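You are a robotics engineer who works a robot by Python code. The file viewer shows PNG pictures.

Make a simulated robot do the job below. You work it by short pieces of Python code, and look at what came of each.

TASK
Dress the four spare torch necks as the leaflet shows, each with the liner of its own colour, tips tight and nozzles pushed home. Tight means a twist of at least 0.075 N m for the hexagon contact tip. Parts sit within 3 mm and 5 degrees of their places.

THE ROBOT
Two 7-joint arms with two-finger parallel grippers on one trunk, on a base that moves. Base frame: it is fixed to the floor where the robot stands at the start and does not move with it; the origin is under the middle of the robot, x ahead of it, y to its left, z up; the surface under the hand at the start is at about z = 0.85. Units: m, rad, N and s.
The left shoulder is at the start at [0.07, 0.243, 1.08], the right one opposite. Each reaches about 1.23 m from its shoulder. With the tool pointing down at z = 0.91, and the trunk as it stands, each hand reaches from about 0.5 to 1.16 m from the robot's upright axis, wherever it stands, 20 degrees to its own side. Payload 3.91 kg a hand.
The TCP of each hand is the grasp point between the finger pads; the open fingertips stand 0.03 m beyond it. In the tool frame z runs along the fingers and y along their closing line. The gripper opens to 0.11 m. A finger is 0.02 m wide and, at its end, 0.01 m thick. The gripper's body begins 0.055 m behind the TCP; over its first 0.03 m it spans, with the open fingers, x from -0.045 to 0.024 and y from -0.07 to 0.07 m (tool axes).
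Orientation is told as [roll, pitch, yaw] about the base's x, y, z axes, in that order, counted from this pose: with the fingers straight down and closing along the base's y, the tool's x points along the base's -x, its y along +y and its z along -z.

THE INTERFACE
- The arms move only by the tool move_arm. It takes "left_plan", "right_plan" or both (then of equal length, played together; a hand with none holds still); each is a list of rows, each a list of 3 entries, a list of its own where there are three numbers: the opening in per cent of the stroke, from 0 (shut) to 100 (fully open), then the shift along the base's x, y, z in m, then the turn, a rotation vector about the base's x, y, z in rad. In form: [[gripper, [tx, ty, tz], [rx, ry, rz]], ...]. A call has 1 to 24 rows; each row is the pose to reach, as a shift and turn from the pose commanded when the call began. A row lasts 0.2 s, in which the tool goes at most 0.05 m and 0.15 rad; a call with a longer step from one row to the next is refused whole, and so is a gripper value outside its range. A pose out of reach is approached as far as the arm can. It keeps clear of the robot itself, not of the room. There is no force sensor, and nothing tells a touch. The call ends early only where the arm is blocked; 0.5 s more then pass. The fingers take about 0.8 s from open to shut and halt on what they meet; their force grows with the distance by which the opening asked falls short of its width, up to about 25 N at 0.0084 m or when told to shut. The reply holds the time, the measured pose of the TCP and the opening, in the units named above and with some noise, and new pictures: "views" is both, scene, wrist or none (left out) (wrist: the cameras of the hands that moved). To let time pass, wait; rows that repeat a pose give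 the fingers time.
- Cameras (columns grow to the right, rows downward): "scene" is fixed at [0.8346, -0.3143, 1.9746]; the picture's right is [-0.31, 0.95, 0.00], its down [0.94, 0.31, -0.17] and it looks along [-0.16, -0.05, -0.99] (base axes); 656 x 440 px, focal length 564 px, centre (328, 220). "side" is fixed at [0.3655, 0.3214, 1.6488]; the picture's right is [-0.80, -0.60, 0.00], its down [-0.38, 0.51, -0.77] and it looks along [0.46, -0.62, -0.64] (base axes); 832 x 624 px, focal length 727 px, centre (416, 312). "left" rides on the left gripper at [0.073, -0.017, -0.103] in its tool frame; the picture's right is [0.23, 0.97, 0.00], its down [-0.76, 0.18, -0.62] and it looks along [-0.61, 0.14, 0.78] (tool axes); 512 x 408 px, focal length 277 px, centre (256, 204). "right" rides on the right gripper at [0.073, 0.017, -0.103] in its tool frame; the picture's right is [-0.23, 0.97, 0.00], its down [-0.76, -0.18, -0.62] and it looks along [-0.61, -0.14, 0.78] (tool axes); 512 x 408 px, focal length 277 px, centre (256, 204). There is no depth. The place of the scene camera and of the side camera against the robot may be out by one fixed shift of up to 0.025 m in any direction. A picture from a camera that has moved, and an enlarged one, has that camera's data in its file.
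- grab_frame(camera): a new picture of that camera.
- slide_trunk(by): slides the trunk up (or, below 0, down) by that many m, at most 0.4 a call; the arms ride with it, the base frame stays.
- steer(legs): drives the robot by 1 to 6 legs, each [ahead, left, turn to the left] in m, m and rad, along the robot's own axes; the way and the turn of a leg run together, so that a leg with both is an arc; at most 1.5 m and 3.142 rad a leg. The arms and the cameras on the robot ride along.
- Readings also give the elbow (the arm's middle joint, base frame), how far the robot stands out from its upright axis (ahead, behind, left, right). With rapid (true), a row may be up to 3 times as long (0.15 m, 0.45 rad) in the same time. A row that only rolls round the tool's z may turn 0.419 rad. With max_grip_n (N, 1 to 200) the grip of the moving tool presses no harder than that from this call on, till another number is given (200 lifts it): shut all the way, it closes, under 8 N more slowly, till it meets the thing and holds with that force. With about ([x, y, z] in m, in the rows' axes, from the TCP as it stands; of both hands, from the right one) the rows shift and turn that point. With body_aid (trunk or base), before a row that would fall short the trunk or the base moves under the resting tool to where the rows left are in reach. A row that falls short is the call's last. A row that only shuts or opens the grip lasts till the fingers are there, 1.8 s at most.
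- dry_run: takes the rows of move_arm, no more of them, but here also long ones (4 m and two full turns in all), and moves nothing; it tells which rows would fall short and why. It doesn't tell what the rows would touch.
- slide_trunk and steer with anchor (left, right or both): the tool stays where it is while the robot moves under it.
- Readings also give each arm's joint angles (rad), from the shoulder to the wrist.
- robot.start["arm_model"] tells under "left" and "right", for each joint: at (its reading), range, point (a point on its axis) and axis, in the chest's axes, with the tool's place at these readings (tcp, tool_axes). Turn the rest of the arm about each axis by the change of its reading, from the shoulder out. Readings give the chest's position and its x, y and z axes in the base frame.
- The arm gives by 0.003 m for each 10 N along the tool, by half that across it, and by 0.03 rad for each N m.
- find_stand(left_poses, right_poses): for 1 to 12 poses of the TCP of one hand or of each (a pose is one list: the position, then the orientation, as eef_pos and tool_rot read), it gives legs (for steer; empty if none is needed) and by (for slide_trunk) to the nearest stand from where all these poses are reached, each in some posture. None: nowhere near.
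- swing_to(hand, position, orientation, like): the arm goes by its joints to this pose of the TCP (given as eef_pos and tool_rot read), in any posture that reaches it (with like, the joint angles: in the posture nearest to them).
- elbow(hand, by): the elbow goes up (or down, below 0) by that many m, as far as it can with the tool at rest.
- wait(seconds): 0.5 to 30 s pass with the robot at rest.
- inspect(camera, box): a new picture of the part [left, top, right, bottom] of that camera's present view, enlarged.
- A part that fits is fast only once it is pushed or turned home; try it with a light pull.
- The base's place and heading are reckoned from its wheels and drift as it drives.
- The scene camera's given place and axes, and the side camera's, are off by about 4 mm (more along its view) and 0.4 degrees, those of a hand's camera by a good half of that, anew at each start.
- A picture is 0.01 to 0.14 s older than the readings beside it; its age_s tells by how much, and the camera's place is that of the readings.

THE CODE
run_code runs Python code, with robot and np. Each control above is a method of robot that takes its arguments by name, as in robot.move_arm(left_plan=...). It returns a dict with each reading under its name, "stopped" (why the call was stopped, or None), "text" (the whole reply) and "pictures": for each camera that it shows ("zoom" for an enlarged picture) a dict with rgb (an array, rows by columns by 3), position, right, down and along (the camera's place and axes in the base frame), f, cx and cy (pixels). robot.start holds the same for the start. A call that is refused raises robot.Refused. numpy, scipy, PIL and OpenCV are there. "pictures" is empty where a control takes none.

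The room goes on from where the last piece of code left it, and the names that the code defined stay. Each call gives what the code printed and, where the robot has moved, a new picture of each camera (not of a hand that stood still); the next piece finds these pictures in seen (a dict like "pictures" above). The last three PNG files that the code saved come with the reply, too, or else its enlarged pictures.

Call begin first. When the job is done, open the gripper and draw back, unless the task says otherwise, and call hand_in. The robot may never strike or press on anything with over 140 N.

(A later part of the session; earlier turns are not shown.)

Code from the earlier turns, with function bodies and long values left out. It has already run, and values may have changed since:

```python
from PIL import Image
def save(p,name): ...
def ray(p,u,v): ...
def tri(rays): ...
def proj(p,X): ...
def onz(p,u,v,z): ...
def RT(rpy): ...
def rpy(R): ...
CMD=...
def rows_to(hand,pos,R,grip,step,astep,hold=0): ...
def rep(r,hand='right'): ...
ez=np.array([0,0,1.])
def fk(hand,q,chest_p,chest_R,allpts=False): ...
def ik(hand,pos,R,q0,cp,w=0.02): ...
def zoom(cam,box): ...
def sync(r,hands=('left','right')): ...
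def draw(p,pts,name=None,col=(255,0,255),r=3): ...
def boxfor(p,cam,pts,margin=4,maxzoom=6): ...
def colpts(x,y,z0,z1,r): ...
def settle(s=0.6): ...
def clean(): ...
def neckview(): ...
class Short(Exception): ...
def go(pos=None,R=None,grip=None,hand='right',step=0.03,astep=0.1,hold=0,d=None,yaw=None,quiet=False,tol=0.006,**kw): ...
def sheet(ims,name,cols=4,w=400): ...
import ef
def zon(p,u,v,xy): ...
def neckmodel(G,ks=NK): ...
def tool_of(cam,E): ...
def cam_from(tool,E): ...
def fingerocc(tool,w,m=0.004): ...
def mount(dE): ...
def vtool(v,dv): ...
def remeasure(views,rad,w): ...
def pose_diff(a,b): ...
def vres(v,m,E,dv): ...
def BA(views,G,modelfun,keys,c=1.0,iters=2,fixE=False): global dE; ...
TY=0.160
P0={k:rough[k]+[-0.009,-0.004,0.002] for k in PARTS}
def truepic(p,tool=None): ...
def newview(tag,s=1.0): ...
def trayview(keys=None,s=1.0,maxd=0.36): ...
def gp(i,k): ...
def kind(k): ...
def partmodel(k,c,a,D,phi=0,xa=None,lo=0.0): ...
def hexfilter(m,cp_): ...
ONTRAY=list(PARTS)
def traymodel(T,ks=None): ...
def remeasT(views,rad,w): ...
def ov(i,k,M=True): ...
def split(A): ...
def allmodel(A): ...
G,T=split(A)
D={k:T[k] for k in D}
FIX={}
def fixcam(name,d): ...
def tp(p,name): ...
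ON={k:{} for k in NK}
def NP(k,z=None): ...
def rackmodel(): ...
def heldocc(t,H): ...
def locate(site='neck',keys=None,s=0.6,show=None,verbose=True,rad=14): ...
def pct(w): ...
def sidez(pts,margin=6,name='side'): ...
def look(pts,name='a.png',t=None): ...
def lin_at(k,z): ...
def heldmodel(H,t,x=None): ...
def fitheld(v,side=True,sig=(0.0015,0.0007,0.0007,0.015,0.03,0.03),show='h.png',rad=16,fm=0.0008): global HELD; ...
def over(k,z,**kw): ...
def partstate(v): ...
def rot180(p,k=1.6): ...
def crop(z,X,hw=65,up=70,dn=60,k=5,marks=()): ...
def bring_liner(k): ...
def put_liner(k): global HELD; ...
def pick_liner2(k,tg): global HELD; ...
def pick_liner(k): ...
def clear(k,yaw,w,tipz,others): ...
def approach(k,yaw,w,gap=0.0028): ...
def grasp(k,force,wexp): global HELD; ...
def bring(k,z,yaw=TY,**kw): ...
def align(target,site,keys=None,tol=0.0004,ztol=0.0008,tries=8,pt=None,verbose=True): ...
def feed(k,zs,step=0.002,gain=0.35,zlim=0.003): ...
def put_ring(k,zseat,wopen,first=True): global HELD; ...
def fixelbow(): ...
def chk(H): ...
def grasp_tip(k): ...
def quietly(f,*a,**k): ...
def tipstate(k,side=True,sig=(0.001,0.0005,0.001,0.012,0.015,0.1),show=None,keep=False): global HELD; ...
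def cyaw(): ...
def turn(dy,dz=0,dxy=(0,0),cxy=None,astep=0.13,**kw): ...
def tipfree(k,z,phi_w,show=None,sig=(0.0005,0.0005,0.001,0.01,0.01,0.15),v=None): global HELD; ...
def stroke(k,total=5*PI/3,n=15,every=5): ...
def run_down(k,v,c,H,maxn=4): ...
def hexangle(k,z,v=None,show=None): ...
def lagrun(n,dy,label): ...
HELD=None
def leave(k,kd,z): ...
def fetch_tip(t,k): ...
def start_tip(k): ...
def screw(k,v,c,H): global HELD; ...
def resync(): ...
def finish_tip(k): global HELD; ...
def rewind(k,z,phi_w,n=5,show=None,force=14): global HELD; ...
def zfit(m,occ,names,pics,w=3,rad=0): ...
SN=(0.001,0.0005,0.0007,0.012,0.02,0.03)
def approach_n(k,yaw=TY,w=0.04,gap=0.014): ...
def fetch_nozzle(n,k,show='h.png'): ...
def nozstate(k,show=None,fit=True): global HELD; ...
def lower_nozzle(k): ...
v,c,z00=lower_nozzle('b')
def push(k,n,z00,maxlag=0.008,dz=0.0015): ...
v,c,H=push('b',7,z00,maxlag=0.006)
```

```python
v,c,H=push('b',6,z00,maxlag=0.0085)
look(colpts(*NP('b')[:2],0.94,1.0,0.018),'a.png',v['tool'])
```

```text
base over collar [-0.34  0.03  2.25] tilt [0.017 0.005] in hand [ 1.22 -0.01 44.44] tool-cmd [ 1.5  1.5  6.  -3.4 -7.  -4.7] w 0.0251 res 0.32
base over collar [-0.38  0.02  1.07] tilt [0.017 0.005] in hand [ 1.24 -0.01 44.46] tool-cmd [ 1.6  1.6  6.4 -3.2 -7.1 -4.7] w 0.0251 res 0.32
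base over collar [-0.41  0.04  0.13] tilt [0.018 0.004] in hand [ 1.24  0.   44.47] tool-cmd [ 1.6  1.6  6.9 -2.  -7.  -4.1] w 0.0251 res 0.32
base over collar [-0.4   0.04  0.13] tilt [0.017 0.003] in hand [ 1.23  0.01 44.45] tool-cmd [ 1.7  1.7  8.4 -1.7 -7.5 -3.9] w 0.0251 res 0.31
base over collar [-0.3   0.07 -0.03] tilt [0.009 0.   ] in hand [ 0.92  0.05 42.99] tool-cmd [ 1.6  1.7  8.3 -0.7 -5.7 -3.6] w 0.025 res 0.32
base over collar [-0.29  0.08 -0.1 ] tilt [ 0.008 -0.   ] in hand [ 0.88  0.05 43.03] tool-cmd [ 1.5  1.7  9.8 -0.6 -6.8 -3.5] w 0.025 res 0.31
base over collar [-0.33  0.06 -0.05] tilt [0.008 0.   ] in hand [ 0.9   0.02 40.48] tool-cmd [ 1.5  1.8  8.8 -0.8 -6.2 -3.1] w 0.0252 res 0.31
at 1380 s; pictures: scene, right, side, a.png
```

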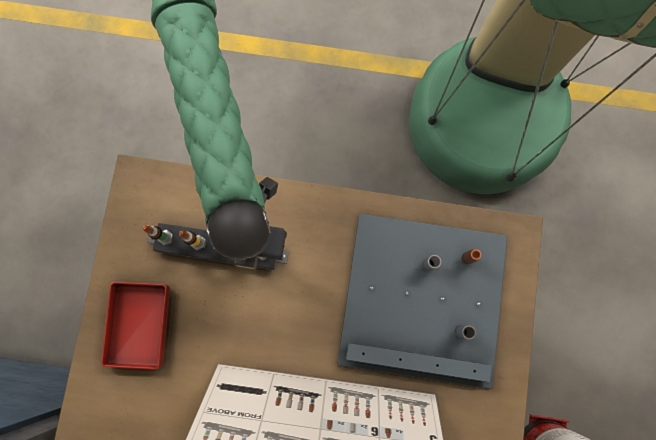

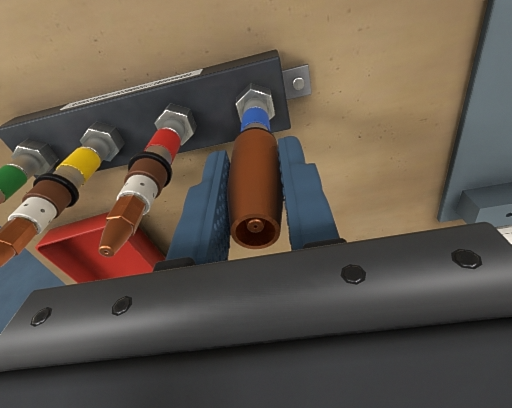

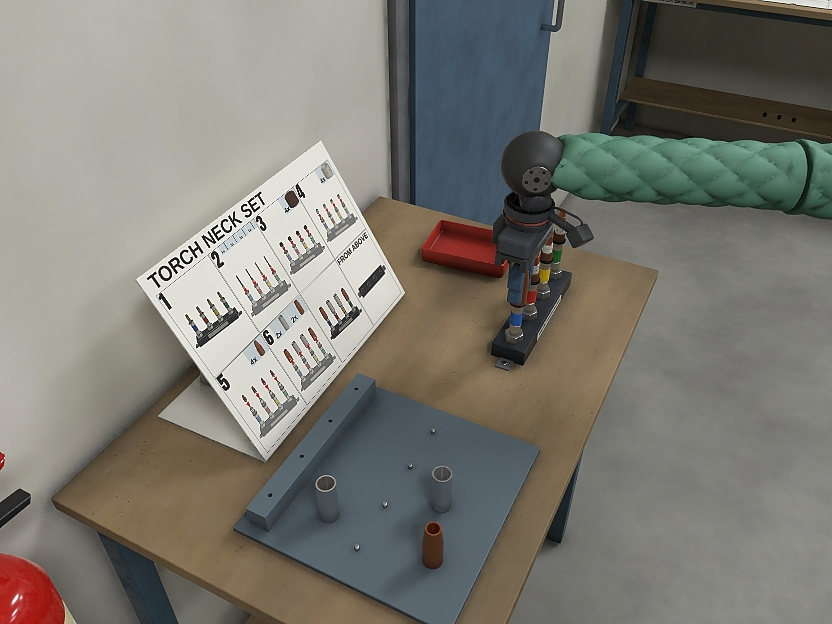

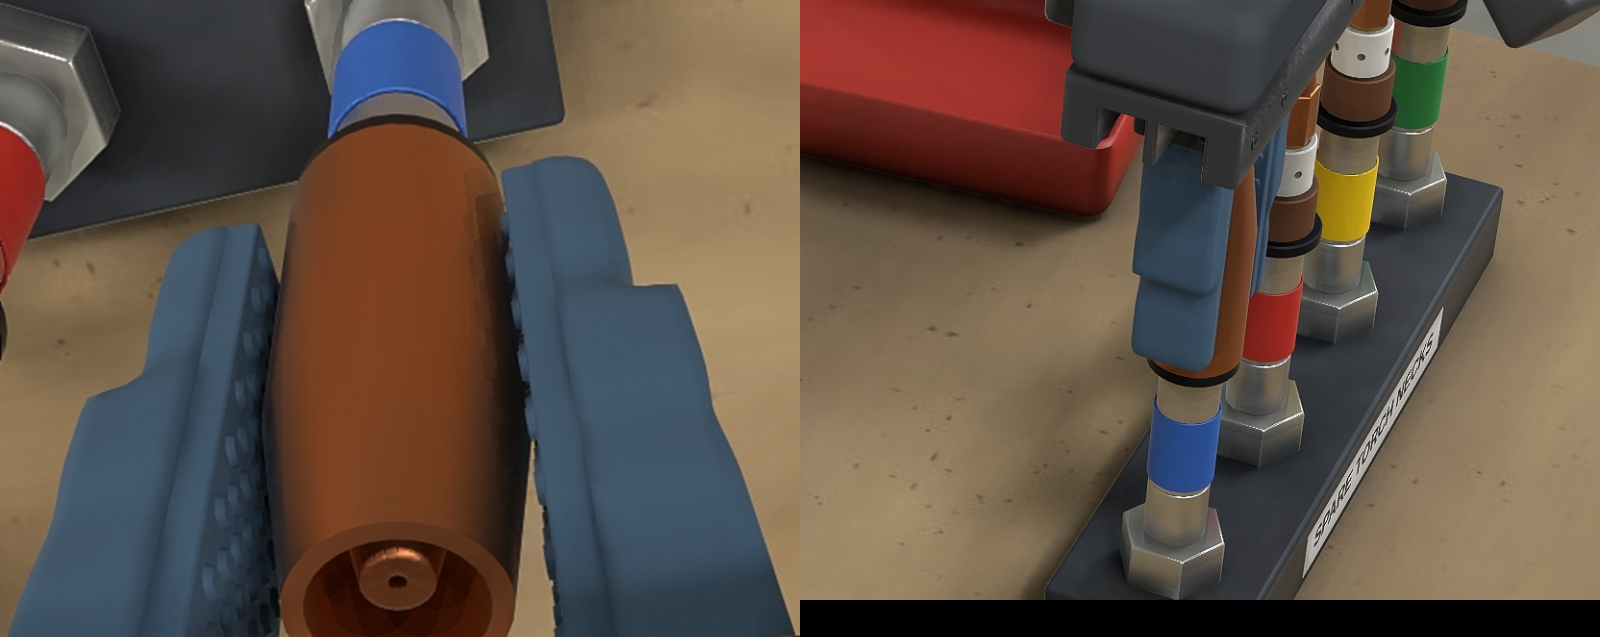

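```python
def check_nozzle(k,kd,name):
    z=sidez(colpts(*NP(k)[:2],0.94,1.02,0.016));cam=FIX['side']['cam']
    m,occ=partmodel('nc1' if kd=='n' else 'ng1',NP(k,G['zc']),ez,D)
    print(k,'nozzle top vs seat mm',zfit(m,occ,lambda n:n.split('.')[1] in('in','out'),[(z,cam)]))
    z2=dict(z);z2['rgb']=ef.overlay(z,ef.samples(m,occ,cam,z,0.003))
    Image.fromarray(np.hstack([crop(q,NP(k,0.982),hw=75,up=170,dn=170,k=2.5) for q in (z,z2)])).save(name);clean()
def finish_nozzle(k,v,H,z00):
    global HELD
    HELD=H;kd=kind(H['k'])
    off=v['tool'][0]-CMD['right'][0];lag=off[2]-z00
    go(d=[0.6*off[0],0.6*off[1],lag],step=0.002,quiet=True,tol=0.013);print('unloaded');v,c,H=nozstate(k)
    go(d=[0,0,0.002],step=0.001,quiet=True,tol=0.013);print('light pull');v,c,H=nozstate(k)
    lifted=c[2]-G['zc']
    go(d=[0,0,-0.006],step=0.001,quiet=True,tol=0.013);print('pressed again');v,c,H=nozstate(k)
    go(d=[0,0,0.004],step=0.001,quiet=True,tol=0.013)
    go(grip=pct(0.04),hold=4,quiet=True,tol=0.013);HELD=None;ON[k][kd]=dict(z=G['zc']);resync()
    go(d=[0,0,0.07],step=0.012,quiet=True);p=CMD['right'][0];go([p[0],p[1],1.115],quiet=True);resync()
    check_nozzle(k,kd,'b.png')
finish_nozzle('b',v,H,z00)
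```

```text
unloaded
base over collar [-0.32  0.07 -0.05] tilt [0.008 0.001] in hand [ 0.87  0.02 40.45] tool-cmd [ 0.6  0.8  1.4 -1.5 -5.2 -3.4] w 0.0252 res 0.30
light pull
base over collar [-0.32  0.07 -0.01] tilt [0.009 0.   ] in hand [ 0.87  0.02 40.47] tool-cmd [ 0.7  0.7 -0.6 -1.3 -3.9 -3.7] w 0.0252 res 0.29
pressed again
base over collar [-0.32  0.07 -0.03] tilt [0.009 0.001] in hand [ 0.87  0.02 40.46] tool-cmd [ 0.7  0.8  5.4 -1.8 -4.1 -3.8] w 0.0252 res 0.28
resync mm [0.4 0.8 0.1]
resync mm [ 1.1 -0.5 -1.8]
b nozzle top vs seat mm 0.24
at 1390 s; pictures: scene, right, side, b.png
```

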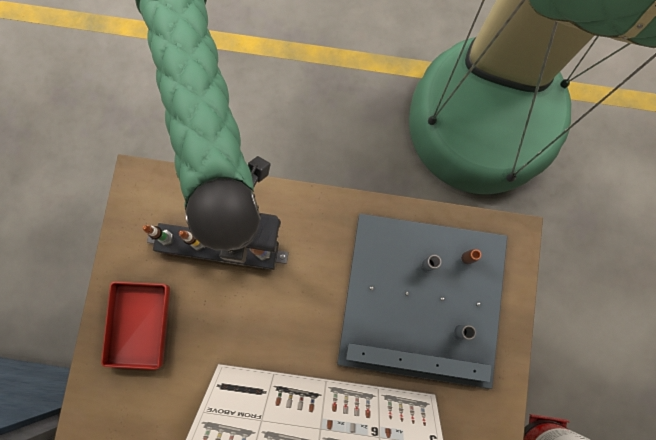

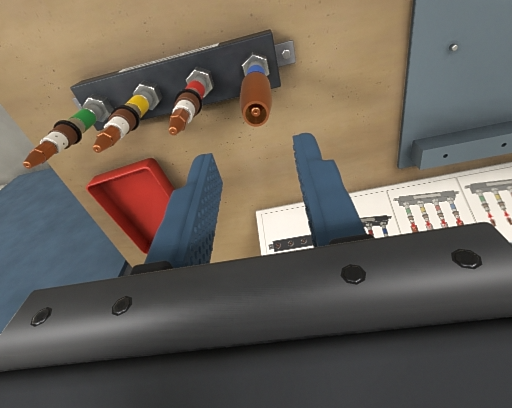

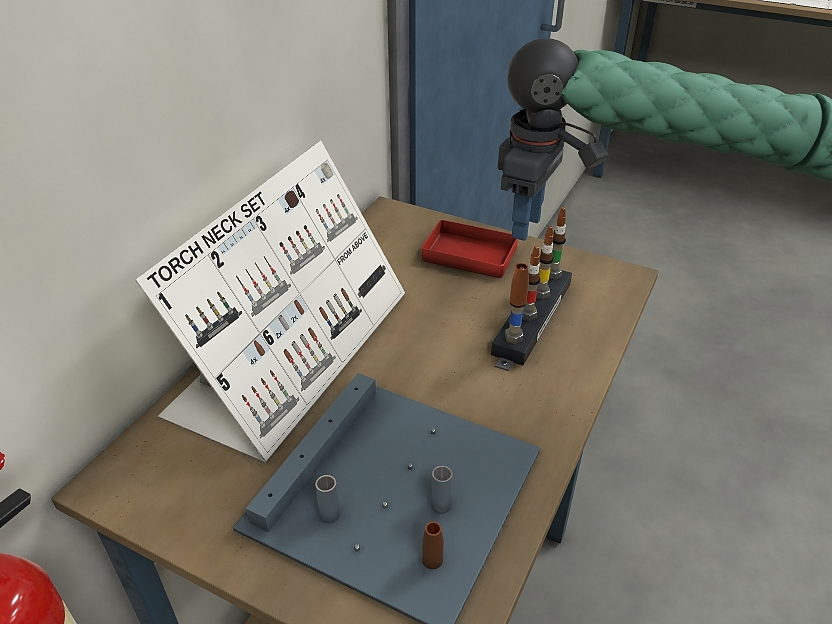

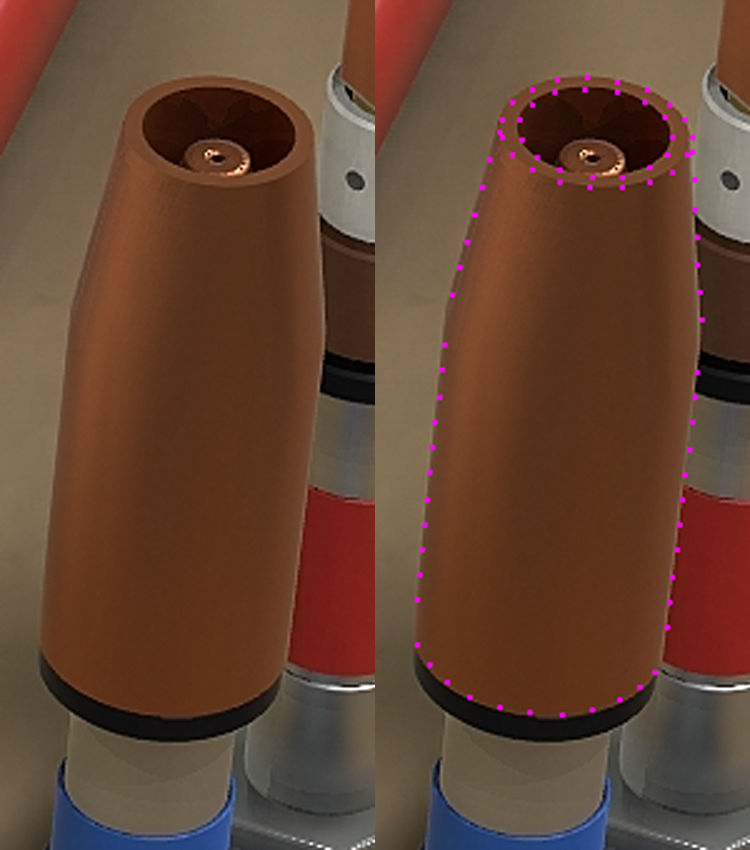

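```python
fetch_nozzle('ng1','r')
v,c,z00=lower_nozzle('r')
```

```text
align [[-0.23, 0.84, 0.8]] res 0.23 sd [0.07 0.07 0.09]
  align [[0.0, 0.67, 1.28], [0.37, 0.23, 1.06], [0.37, 0.25, 1.05], [0.38, 0.24, 1.06], [0.37, 0.25, 1.06], [0.39, 0.79, -0.17], [-0.14, 0.08, -0.48]] res 0.35 sd [0.05 0.03 0.07]
t 1407.4 right pos [0.6714, -0.1609, 0.901] err mm [ 0.2 -1.   1.4] rot [-0.003, 0.0, 0.156] w 0.0245 q [1.148, 0.81, -1.361, 2.025, 1.258, -1.602, 1.023]
loc [ 0.7613 -0.5397  1.0757] -cmd [-0.71 -0.61  2.15 -1.73 -1.36 -4.31] -read [-0.62 -0.15 -0.2 ] sd [0.15 0.14 0.11] res 0.22 n 619 w 0.0245
held ng1 c [ 0.45 -0.15 43.79] a [-0.0131 -0.0022 -0.9999] phi 0.000 dx [ 0.18 -0.2   0.27 -2.19  8.68  0.  ] sd [ 0.06  0.05  0.11  1.37  1.4  30.  ] res 0.50 [317, 206]
resync mm [-0.1 -0.6  2.5]
  align [[-0.49, 0.71, 0.14]] res 0.21 sd [0.14 0.14 0.11]
  align [[0.4, -0.79, -0.32], [0.41, -0.75, -0.26], [0.01, 0.17, -0.45]] res 0.22 sd [0.11 0.11 0.1 ]
  align [[-0.48, -0.2, 1.34], [-0.5, -0.09, 0.48], [-0.45, -0.1, 0.44], [-0.39, -0.15, 0.41], [-0.4, -0.09, 0.05]] res 0.23 sd [0.1 0.1 0.1]
base over collar [-0.47 -0.12 17.54] tilt [0.014 0.006] in hand [ 0.52 -0.16 43.66] tool-cmd [-1.3 -0.9  1.3 -5.6  0.8 -5.1] w 0.0245 res 0.23
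base over collar [-0.37 -0.16 15.44] tilt [0.02  0.006] in hand [ 0.51 -0.18 43.72] tool-cmd [-1.1 -1.   1.2 -4.9  5.9 -4.8] w 0.0245 res 0.24
base over collar [-0.36 -0.2  13.04] tilt [0.021 0.004] in hand [ 0.5  -0.18 43.83] tool-cmd [-1.2 -1.1  1.  -3.8  6.  -4.5] w 0.0245 res 0.23
base over collar [-0.48 -0.14 11.66] tilt [0.019 0.008] in hand [ 0.55 -0.18 43.72] tool-cmd [-1.4 -1.   1.5 -6.6  4.4 -5.4] w 0.0245 res 0.26
base over collar [-0.47 -0.18 10.97] tilt [0.019 0.007] in hand [ 0.53 -0.17 43.82] tool-cmd [-1.6 -1.1  2.9 -6.5  3.8 -5.3] w 0.0245 res 0.22
base over collar [-0.49 -0.21  9.98] tilt [0.021 0.006] in hand [ 0.61 -0.19 43.73] tool-cmd [-1.7 -1.2  3.8 -4.8  4.3 -4.8] w 0.0245 res 0.24
at 1438 s; pictures: scene, right, side, h.png
```

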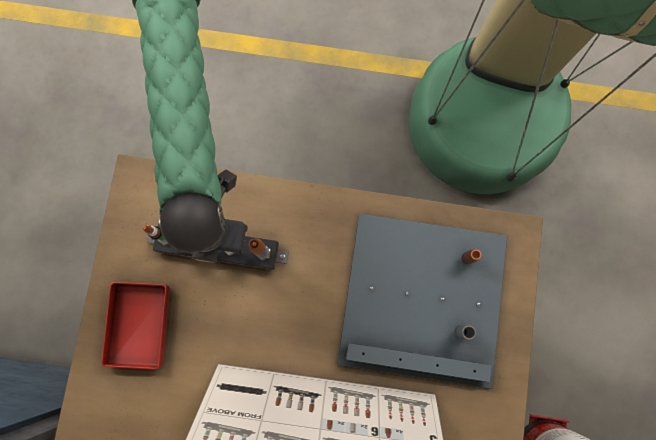

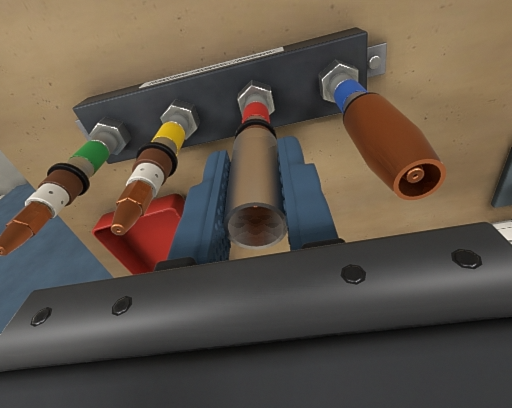

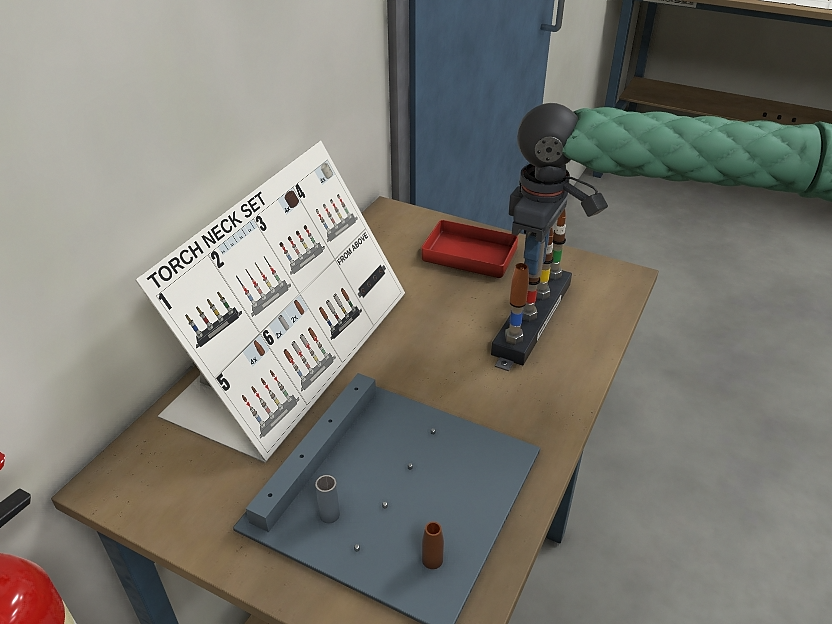

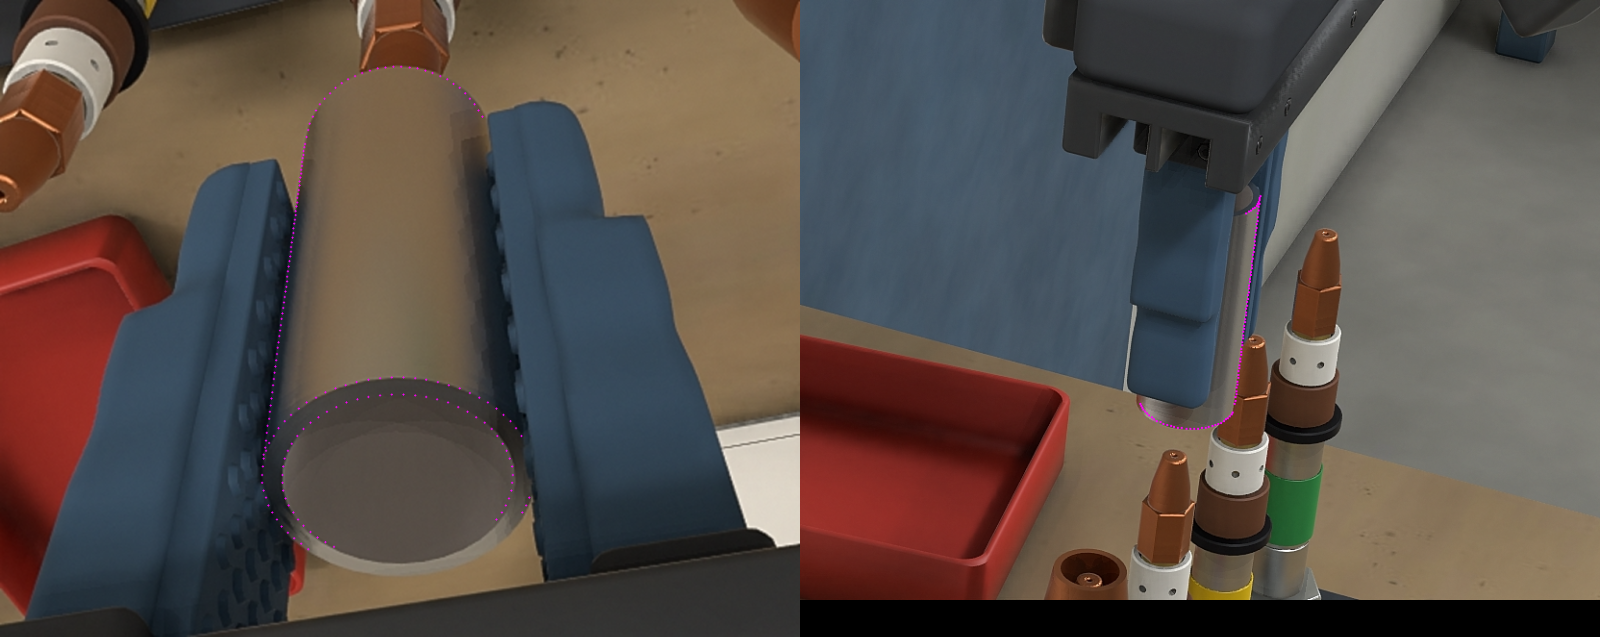

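```python
v,c,H=push('r',8,z00,maxlag=0.0085)
```

```text
base over collar [-0.48 -0.22  9.97] tilt [0.021 0.007] in hand [ 0.62 -0.19 43.71] tool-cmd [-1.7 -1.2  3.8 -4.8  4.5 -4.8] w 0.0245 res 0.22
base over collar [-0.49 -0.22  9.89] tilt [0.023 0.007] in hand [ 0.71 -0.2  43.7 ] tool-cmd [-1.5 -1.2  5.2 -4.9  4.3 -4.8] w 0.0245 res 0.24
base over collar [-0.51 -0.19  8.98] tilt [0.03  0.009] in hand [ 1.06 -0.2  43.65] tool-cmd [-1.1 -1.1  5.7 -5.6  2.9 -5.2] w 0.0245 res 0.22
base over collar [-0.59 -0.22  6.4 ] tilt [0.029 0.01 ] in hand [ 1.11 -0.2  43.65] tool-cmd [-1.1 -1.   4.6 -6.3  0.1 -5.2] w 0.0245 res 0.24
base over collar [-0.57 -0.26  4.93] tilt [0.028 0.009] in hand [ 1.04 -0.23 43.77] tool-cmd [-1.  -1.   4.8 -5.8 -1.1 -5.2] w 0.0245 res 0.24
base over collar [-0.59 -0.27  3.86] tilt [0.028 0.008] in hand [ 1.06 -0.21 43.72] tool-cmd [-0.8 -1.1  5.2 -3.7 -0.2 -4.6] w 0.0245 res 0.24
base over collar [-0.62 -0.26  2.97] tilt [0.027 0.008] in hand [ 1.07 -0.21 43.65] tool-cmd [-0.7 -1.1  5.7 -3.8 -0.3 -4.8] w 0.0245 res 0.24
base over collar [-0.65 -0.26  1.06] tilt [0.023 0.009] in hand [ 1.08 -0.21 43.65] tool-cmd [-0.8 -1.1  5.3 -5.1 -4.9 -5.1] w 0.0245 res 0.26
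base over collar [-0.64 -0.29  0.  ] tilt [0.023 0.008] in hand [ 1.07 -0.22 43.67] tool-cmd [-0.8 -1.2  5.8 -3.3 -5.  -4.6] w 0.0245 res 0.27
at 1449 s; pictures: scene, right, side, 4703_zoom.png, 4704_zoom.png, 4705_zoom.png
```

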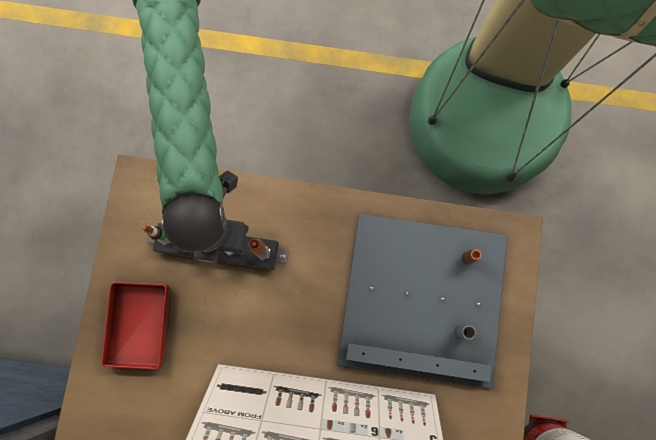

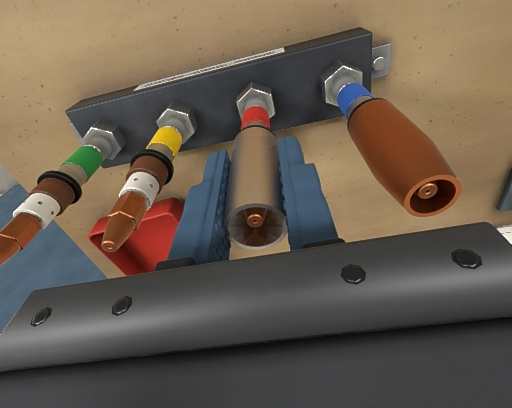

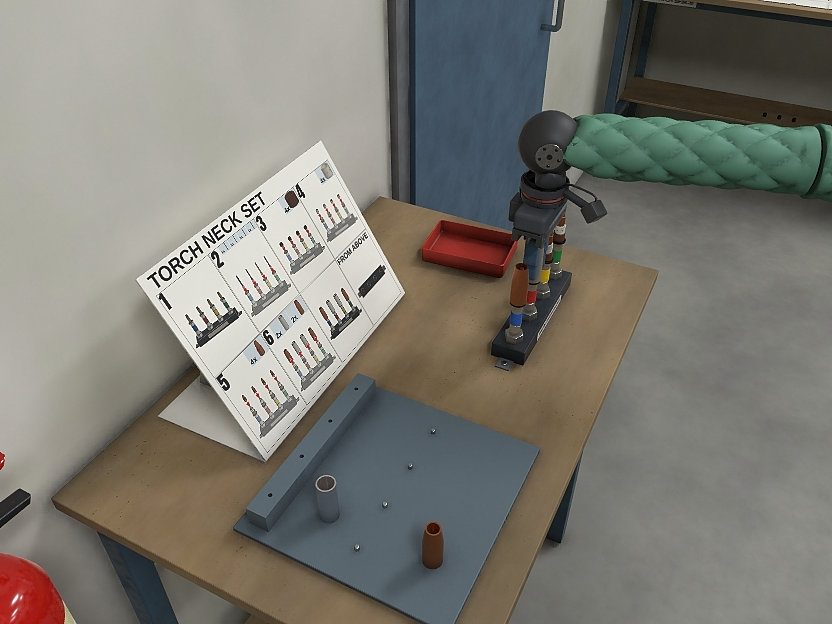

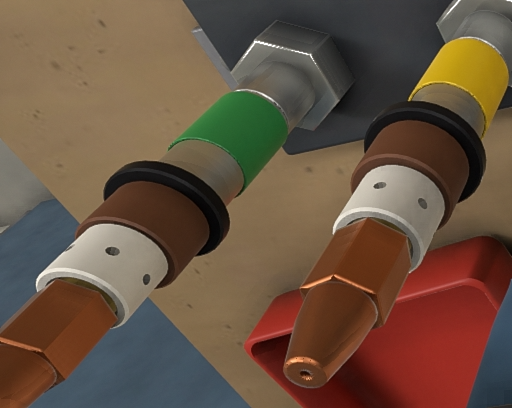

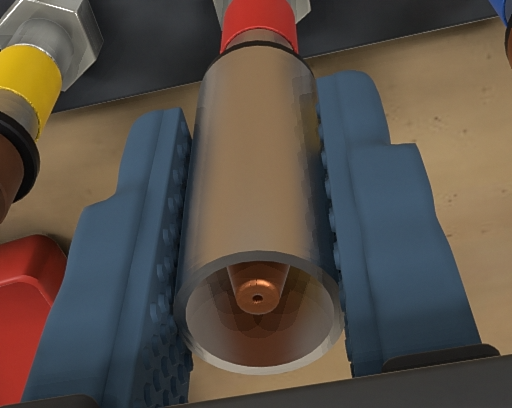

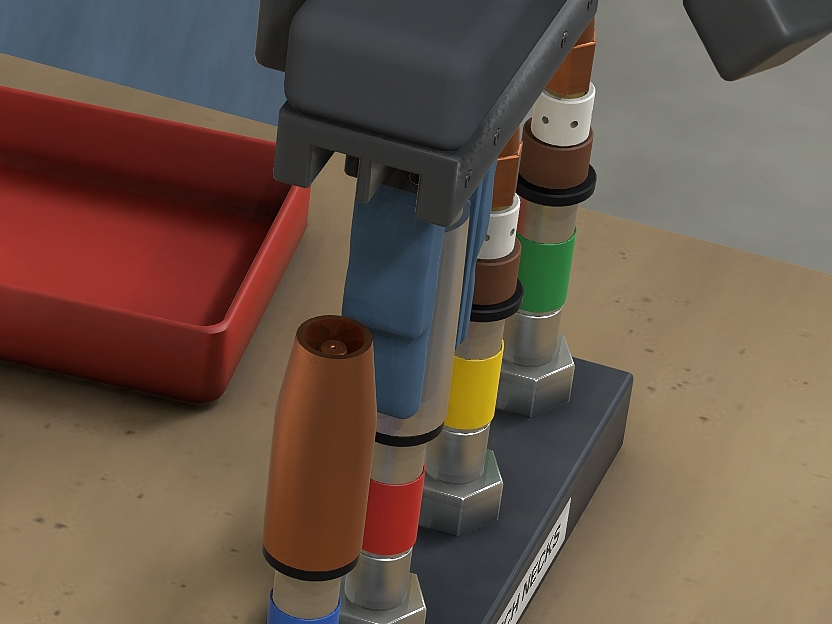

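```python
v,c,H=push('r',3,z00,maxlag=0.0075)
```

```text
base over collar [-0.64 -0.28  0.01] tilt [0.023 0.008] in hand [ 1.08 -0.22 43.64] tool-cmd [-0.7 -1.2  5.7 -3.3 -5.1 -4.7] w 0.0245 res 0.26
base over collar [-0.63 -0.29 -0.02] tilt [0.023 0.008] in hand [ 1.07 -0.23 43.66] tool-cmd [-0.7 -1.2  7.2 -3.8 -5.2 -4.7] w 0.0245 res 0.23
base over collar [-0.62 -0.27 -0.06] tilt [0.02  0.009] in hand [ 1.06 -0.23 43.68] tool-cmd [-0.8 -1.1  8.7 -4.4 -7.6 -5.1] w 0.0245 res 0.28
base over collar [-0.62 -0.26 -0.01] tilt [0.019 0.009] in hand [ 1.08 -0.23 43.62] tool-cmd [-0.8 -1.1 10.2 -4.3 -8.5 -5.3] w 0.0245 res 0.27
at 1453 s; pictures: scene, side, 4739_zoom.png, 4740_zoom.png, 4741_zoom.png
```

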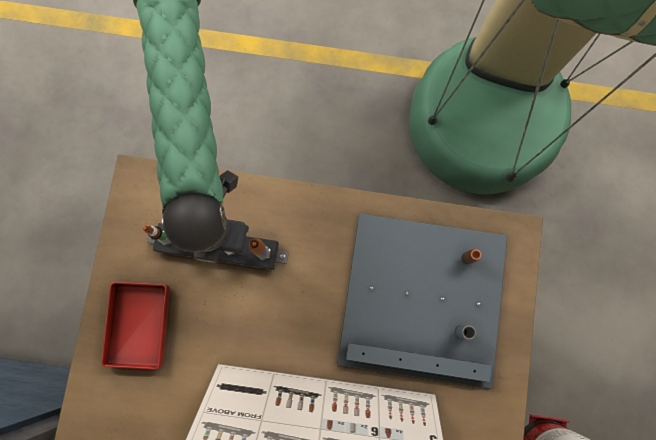

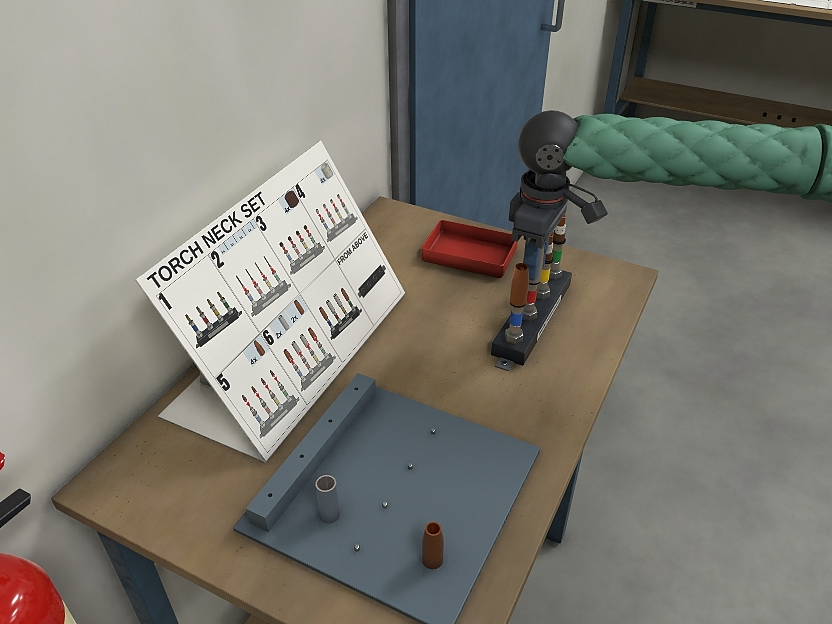

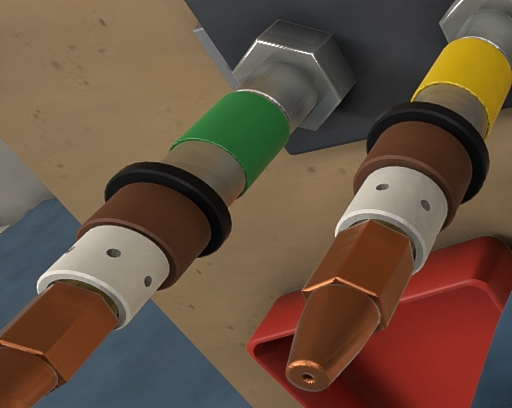

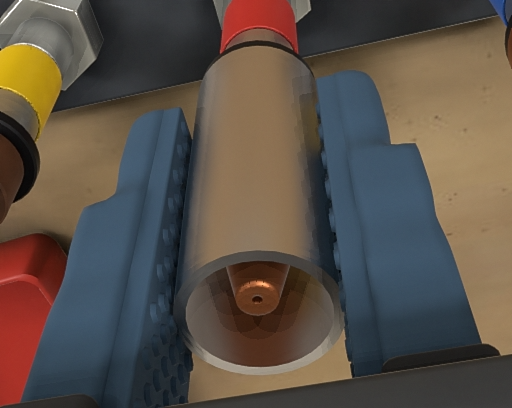

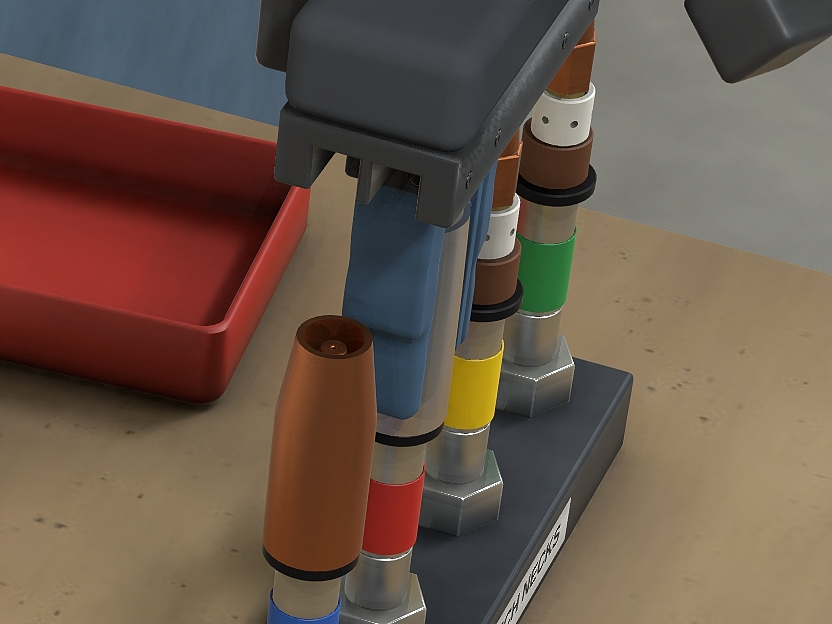

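```python
finish_nozzle('r',v,H,z00)
```

```text
unloaded
base over collar [-0.62 -0.26 -0.04] tilt [0.021 0.007] in hand [ 1.06 -0.22 43.66] tool-cmd [-0.3 -0.6  1.3 -2.5 -6.2 -4.9] w 0.0245 res 0.26
light pull
base over collar [-0.6  -0.3  -0.05] tilt [0.022 0.006] in hand [ 1.02 -0.24 43.68] tool-cmd [-0.3 -0.6 -0.7 -1.5 -5.6 -4.6] w 0.0245 res 0.27
pressed again
base over collar [-0.65 -0.29 -0.02] tilt [0.025 0.007] in hand [ 1.   -0.22 43.7 ] tool-cmd [-0.2 -0.6  5.4 -2.7 -2.2 -4.7] w 0.0245 res 0.26
resync mm [ 0.1 -0.6  0.7]
resync mm [-1.2  1.3 -2.3]
r nozzle top vs seat mm 0.35
at 1464 s; pictures: scene, right, side, b.png
```

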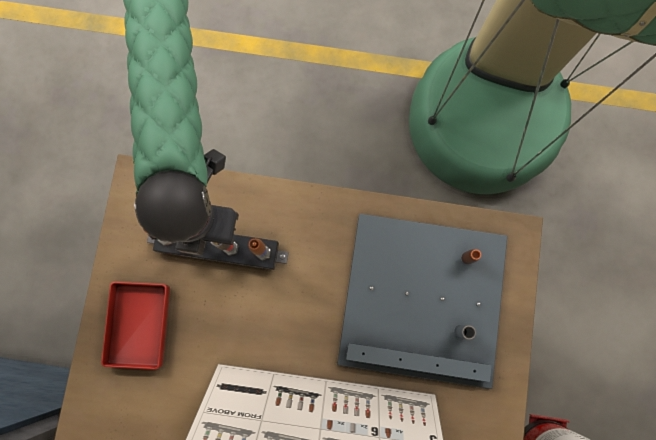

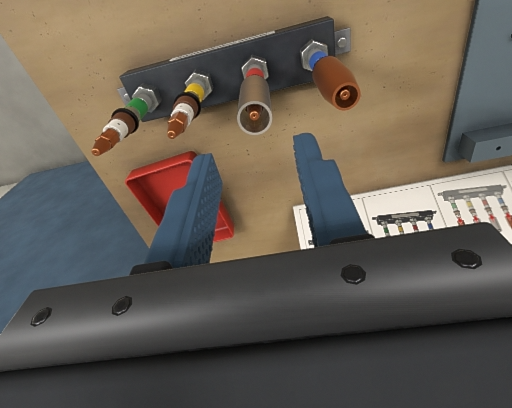

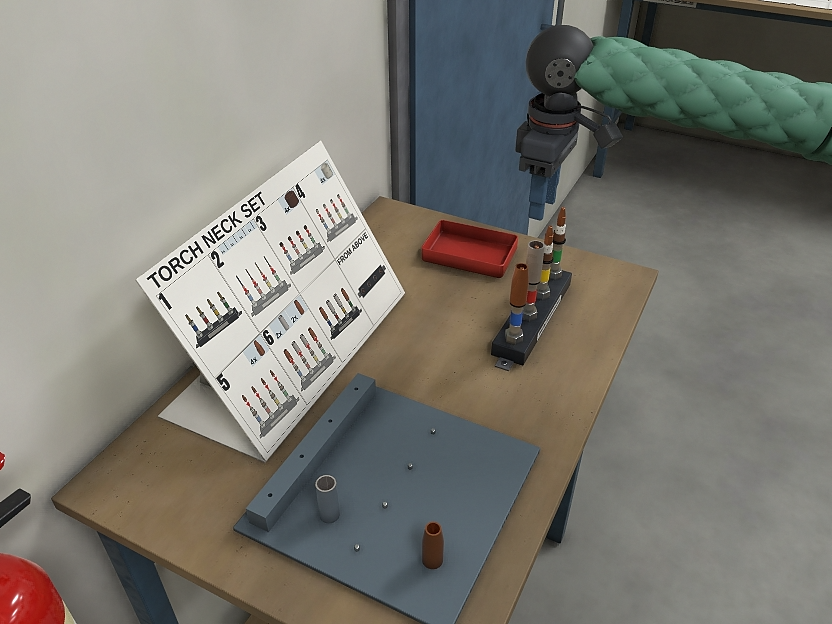

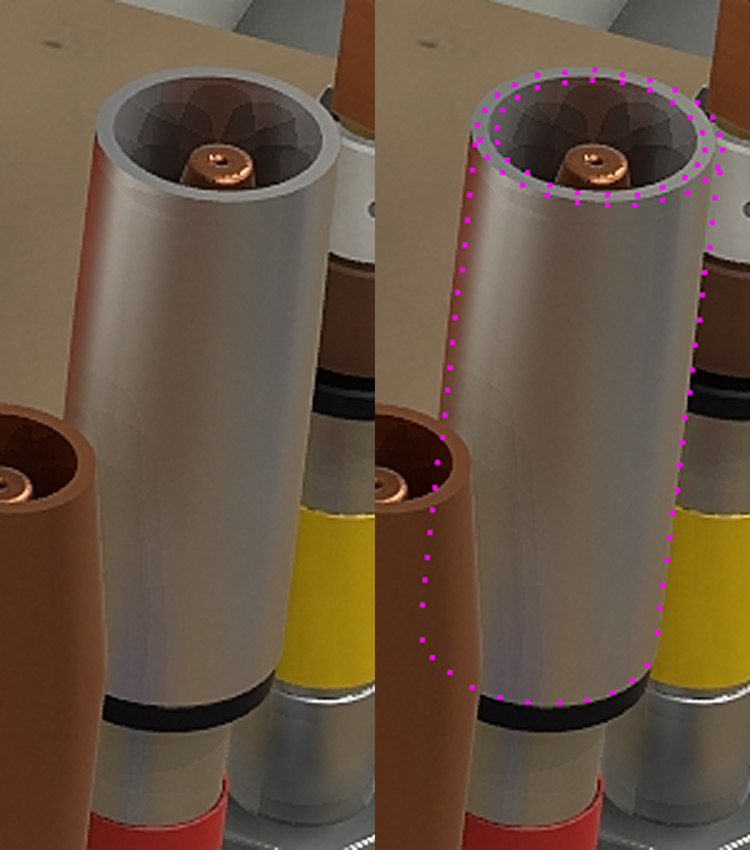

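```python
print(ONTRAY)
approach_n('ng2')
```

```text
['nc2', 'ng2']
  align [[2.2, -1.29, 1.06], [0.67, -1.24, 0.25], [-0.07, -0.95, 0.87]] res 0.54 sd [0.17 0.09 0.28]
  align [[0.25, -0.69, 2.02], [0.3, -0.15, 0.63]] res 0.68 sd [0.14 0.04 0.2 ]
at 1477 s; pictures: scene, right, side, 4795_zoom.png, 4799_zoom.png, 4803_zoom.png
```

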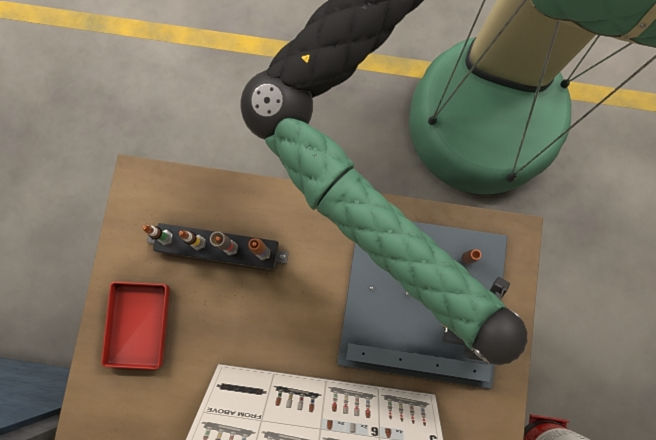

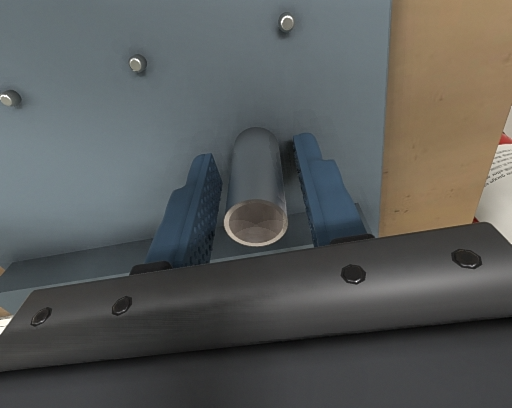

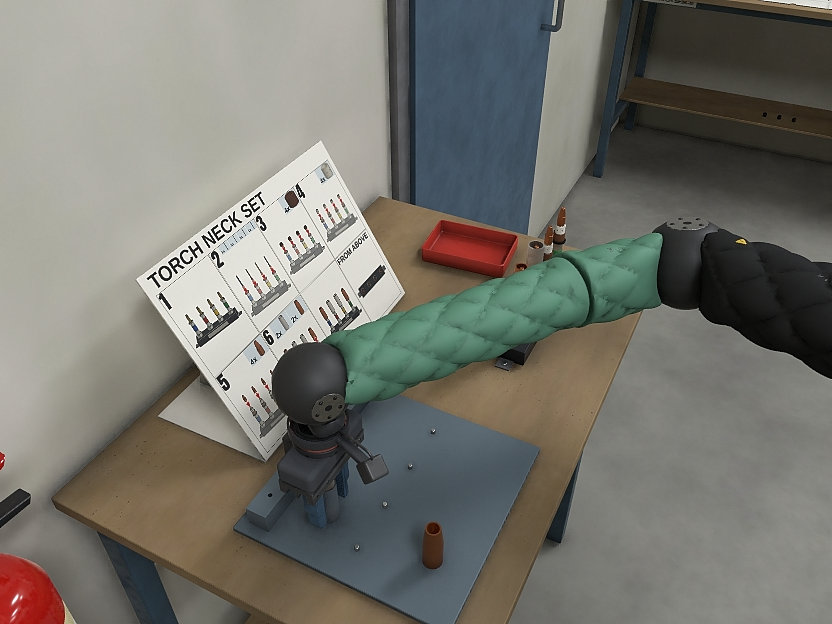

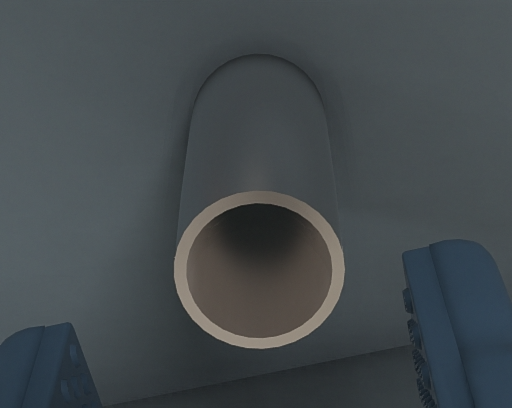

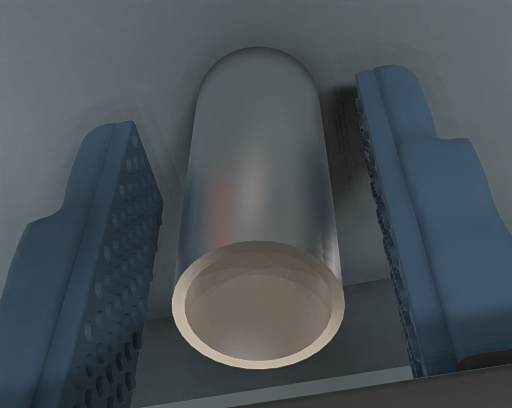

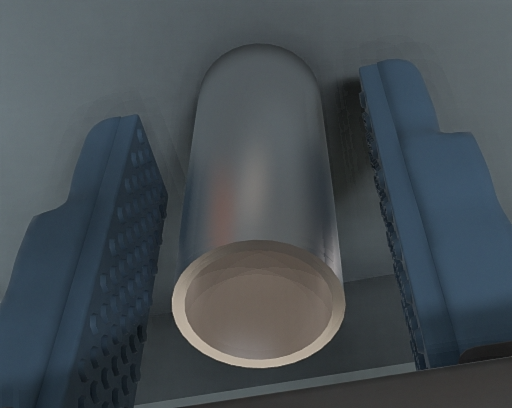

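```python
grasp('ng2',25,0.0252)
p=CMD['right'][0];go([p[0],p[1],1.115],quiet=True)
go(NP('y',1.115),yaw=TY,quiet=True);go(NP('y',1.030+HELD['c'][2]),quiet=True,step=0.015)
chk(fitheld(locate(),sig=SN,show='h.png'))
```

```text
t 1479.6 right pos [0.7755, -0.0654, 0.9024] err mm [-2.4 -1.1 -0.4] rot [-0.006, 0.001, 0.155] w 0.0246 q [1.25, 0.571, -1.428, 1.728, 1.292, -1.578, 0.981]
loc [ 0.7714 -0.6031  1.0743] -cmd [-0.9  -0.85 -0.34 -3.16  1.64 -4.59] -read [-0.61 -0.01  0.37] sd [0.14 0.15 0.11] res 0.18 n 593 w 0.0245
held ng2 c [-0.56  0.   45.04] a [-0.0071 -0.0041 -1.    ] phi 0.000 dx [-1.05 -0.01  0.41 -0.28  4.93  0.  ] sd [ 0.06  0.05  0.1   1.38  1.44 30.  ] res 0.47 [326, 201]
at 1491 s; pictures: scene, right, side, h.png
```

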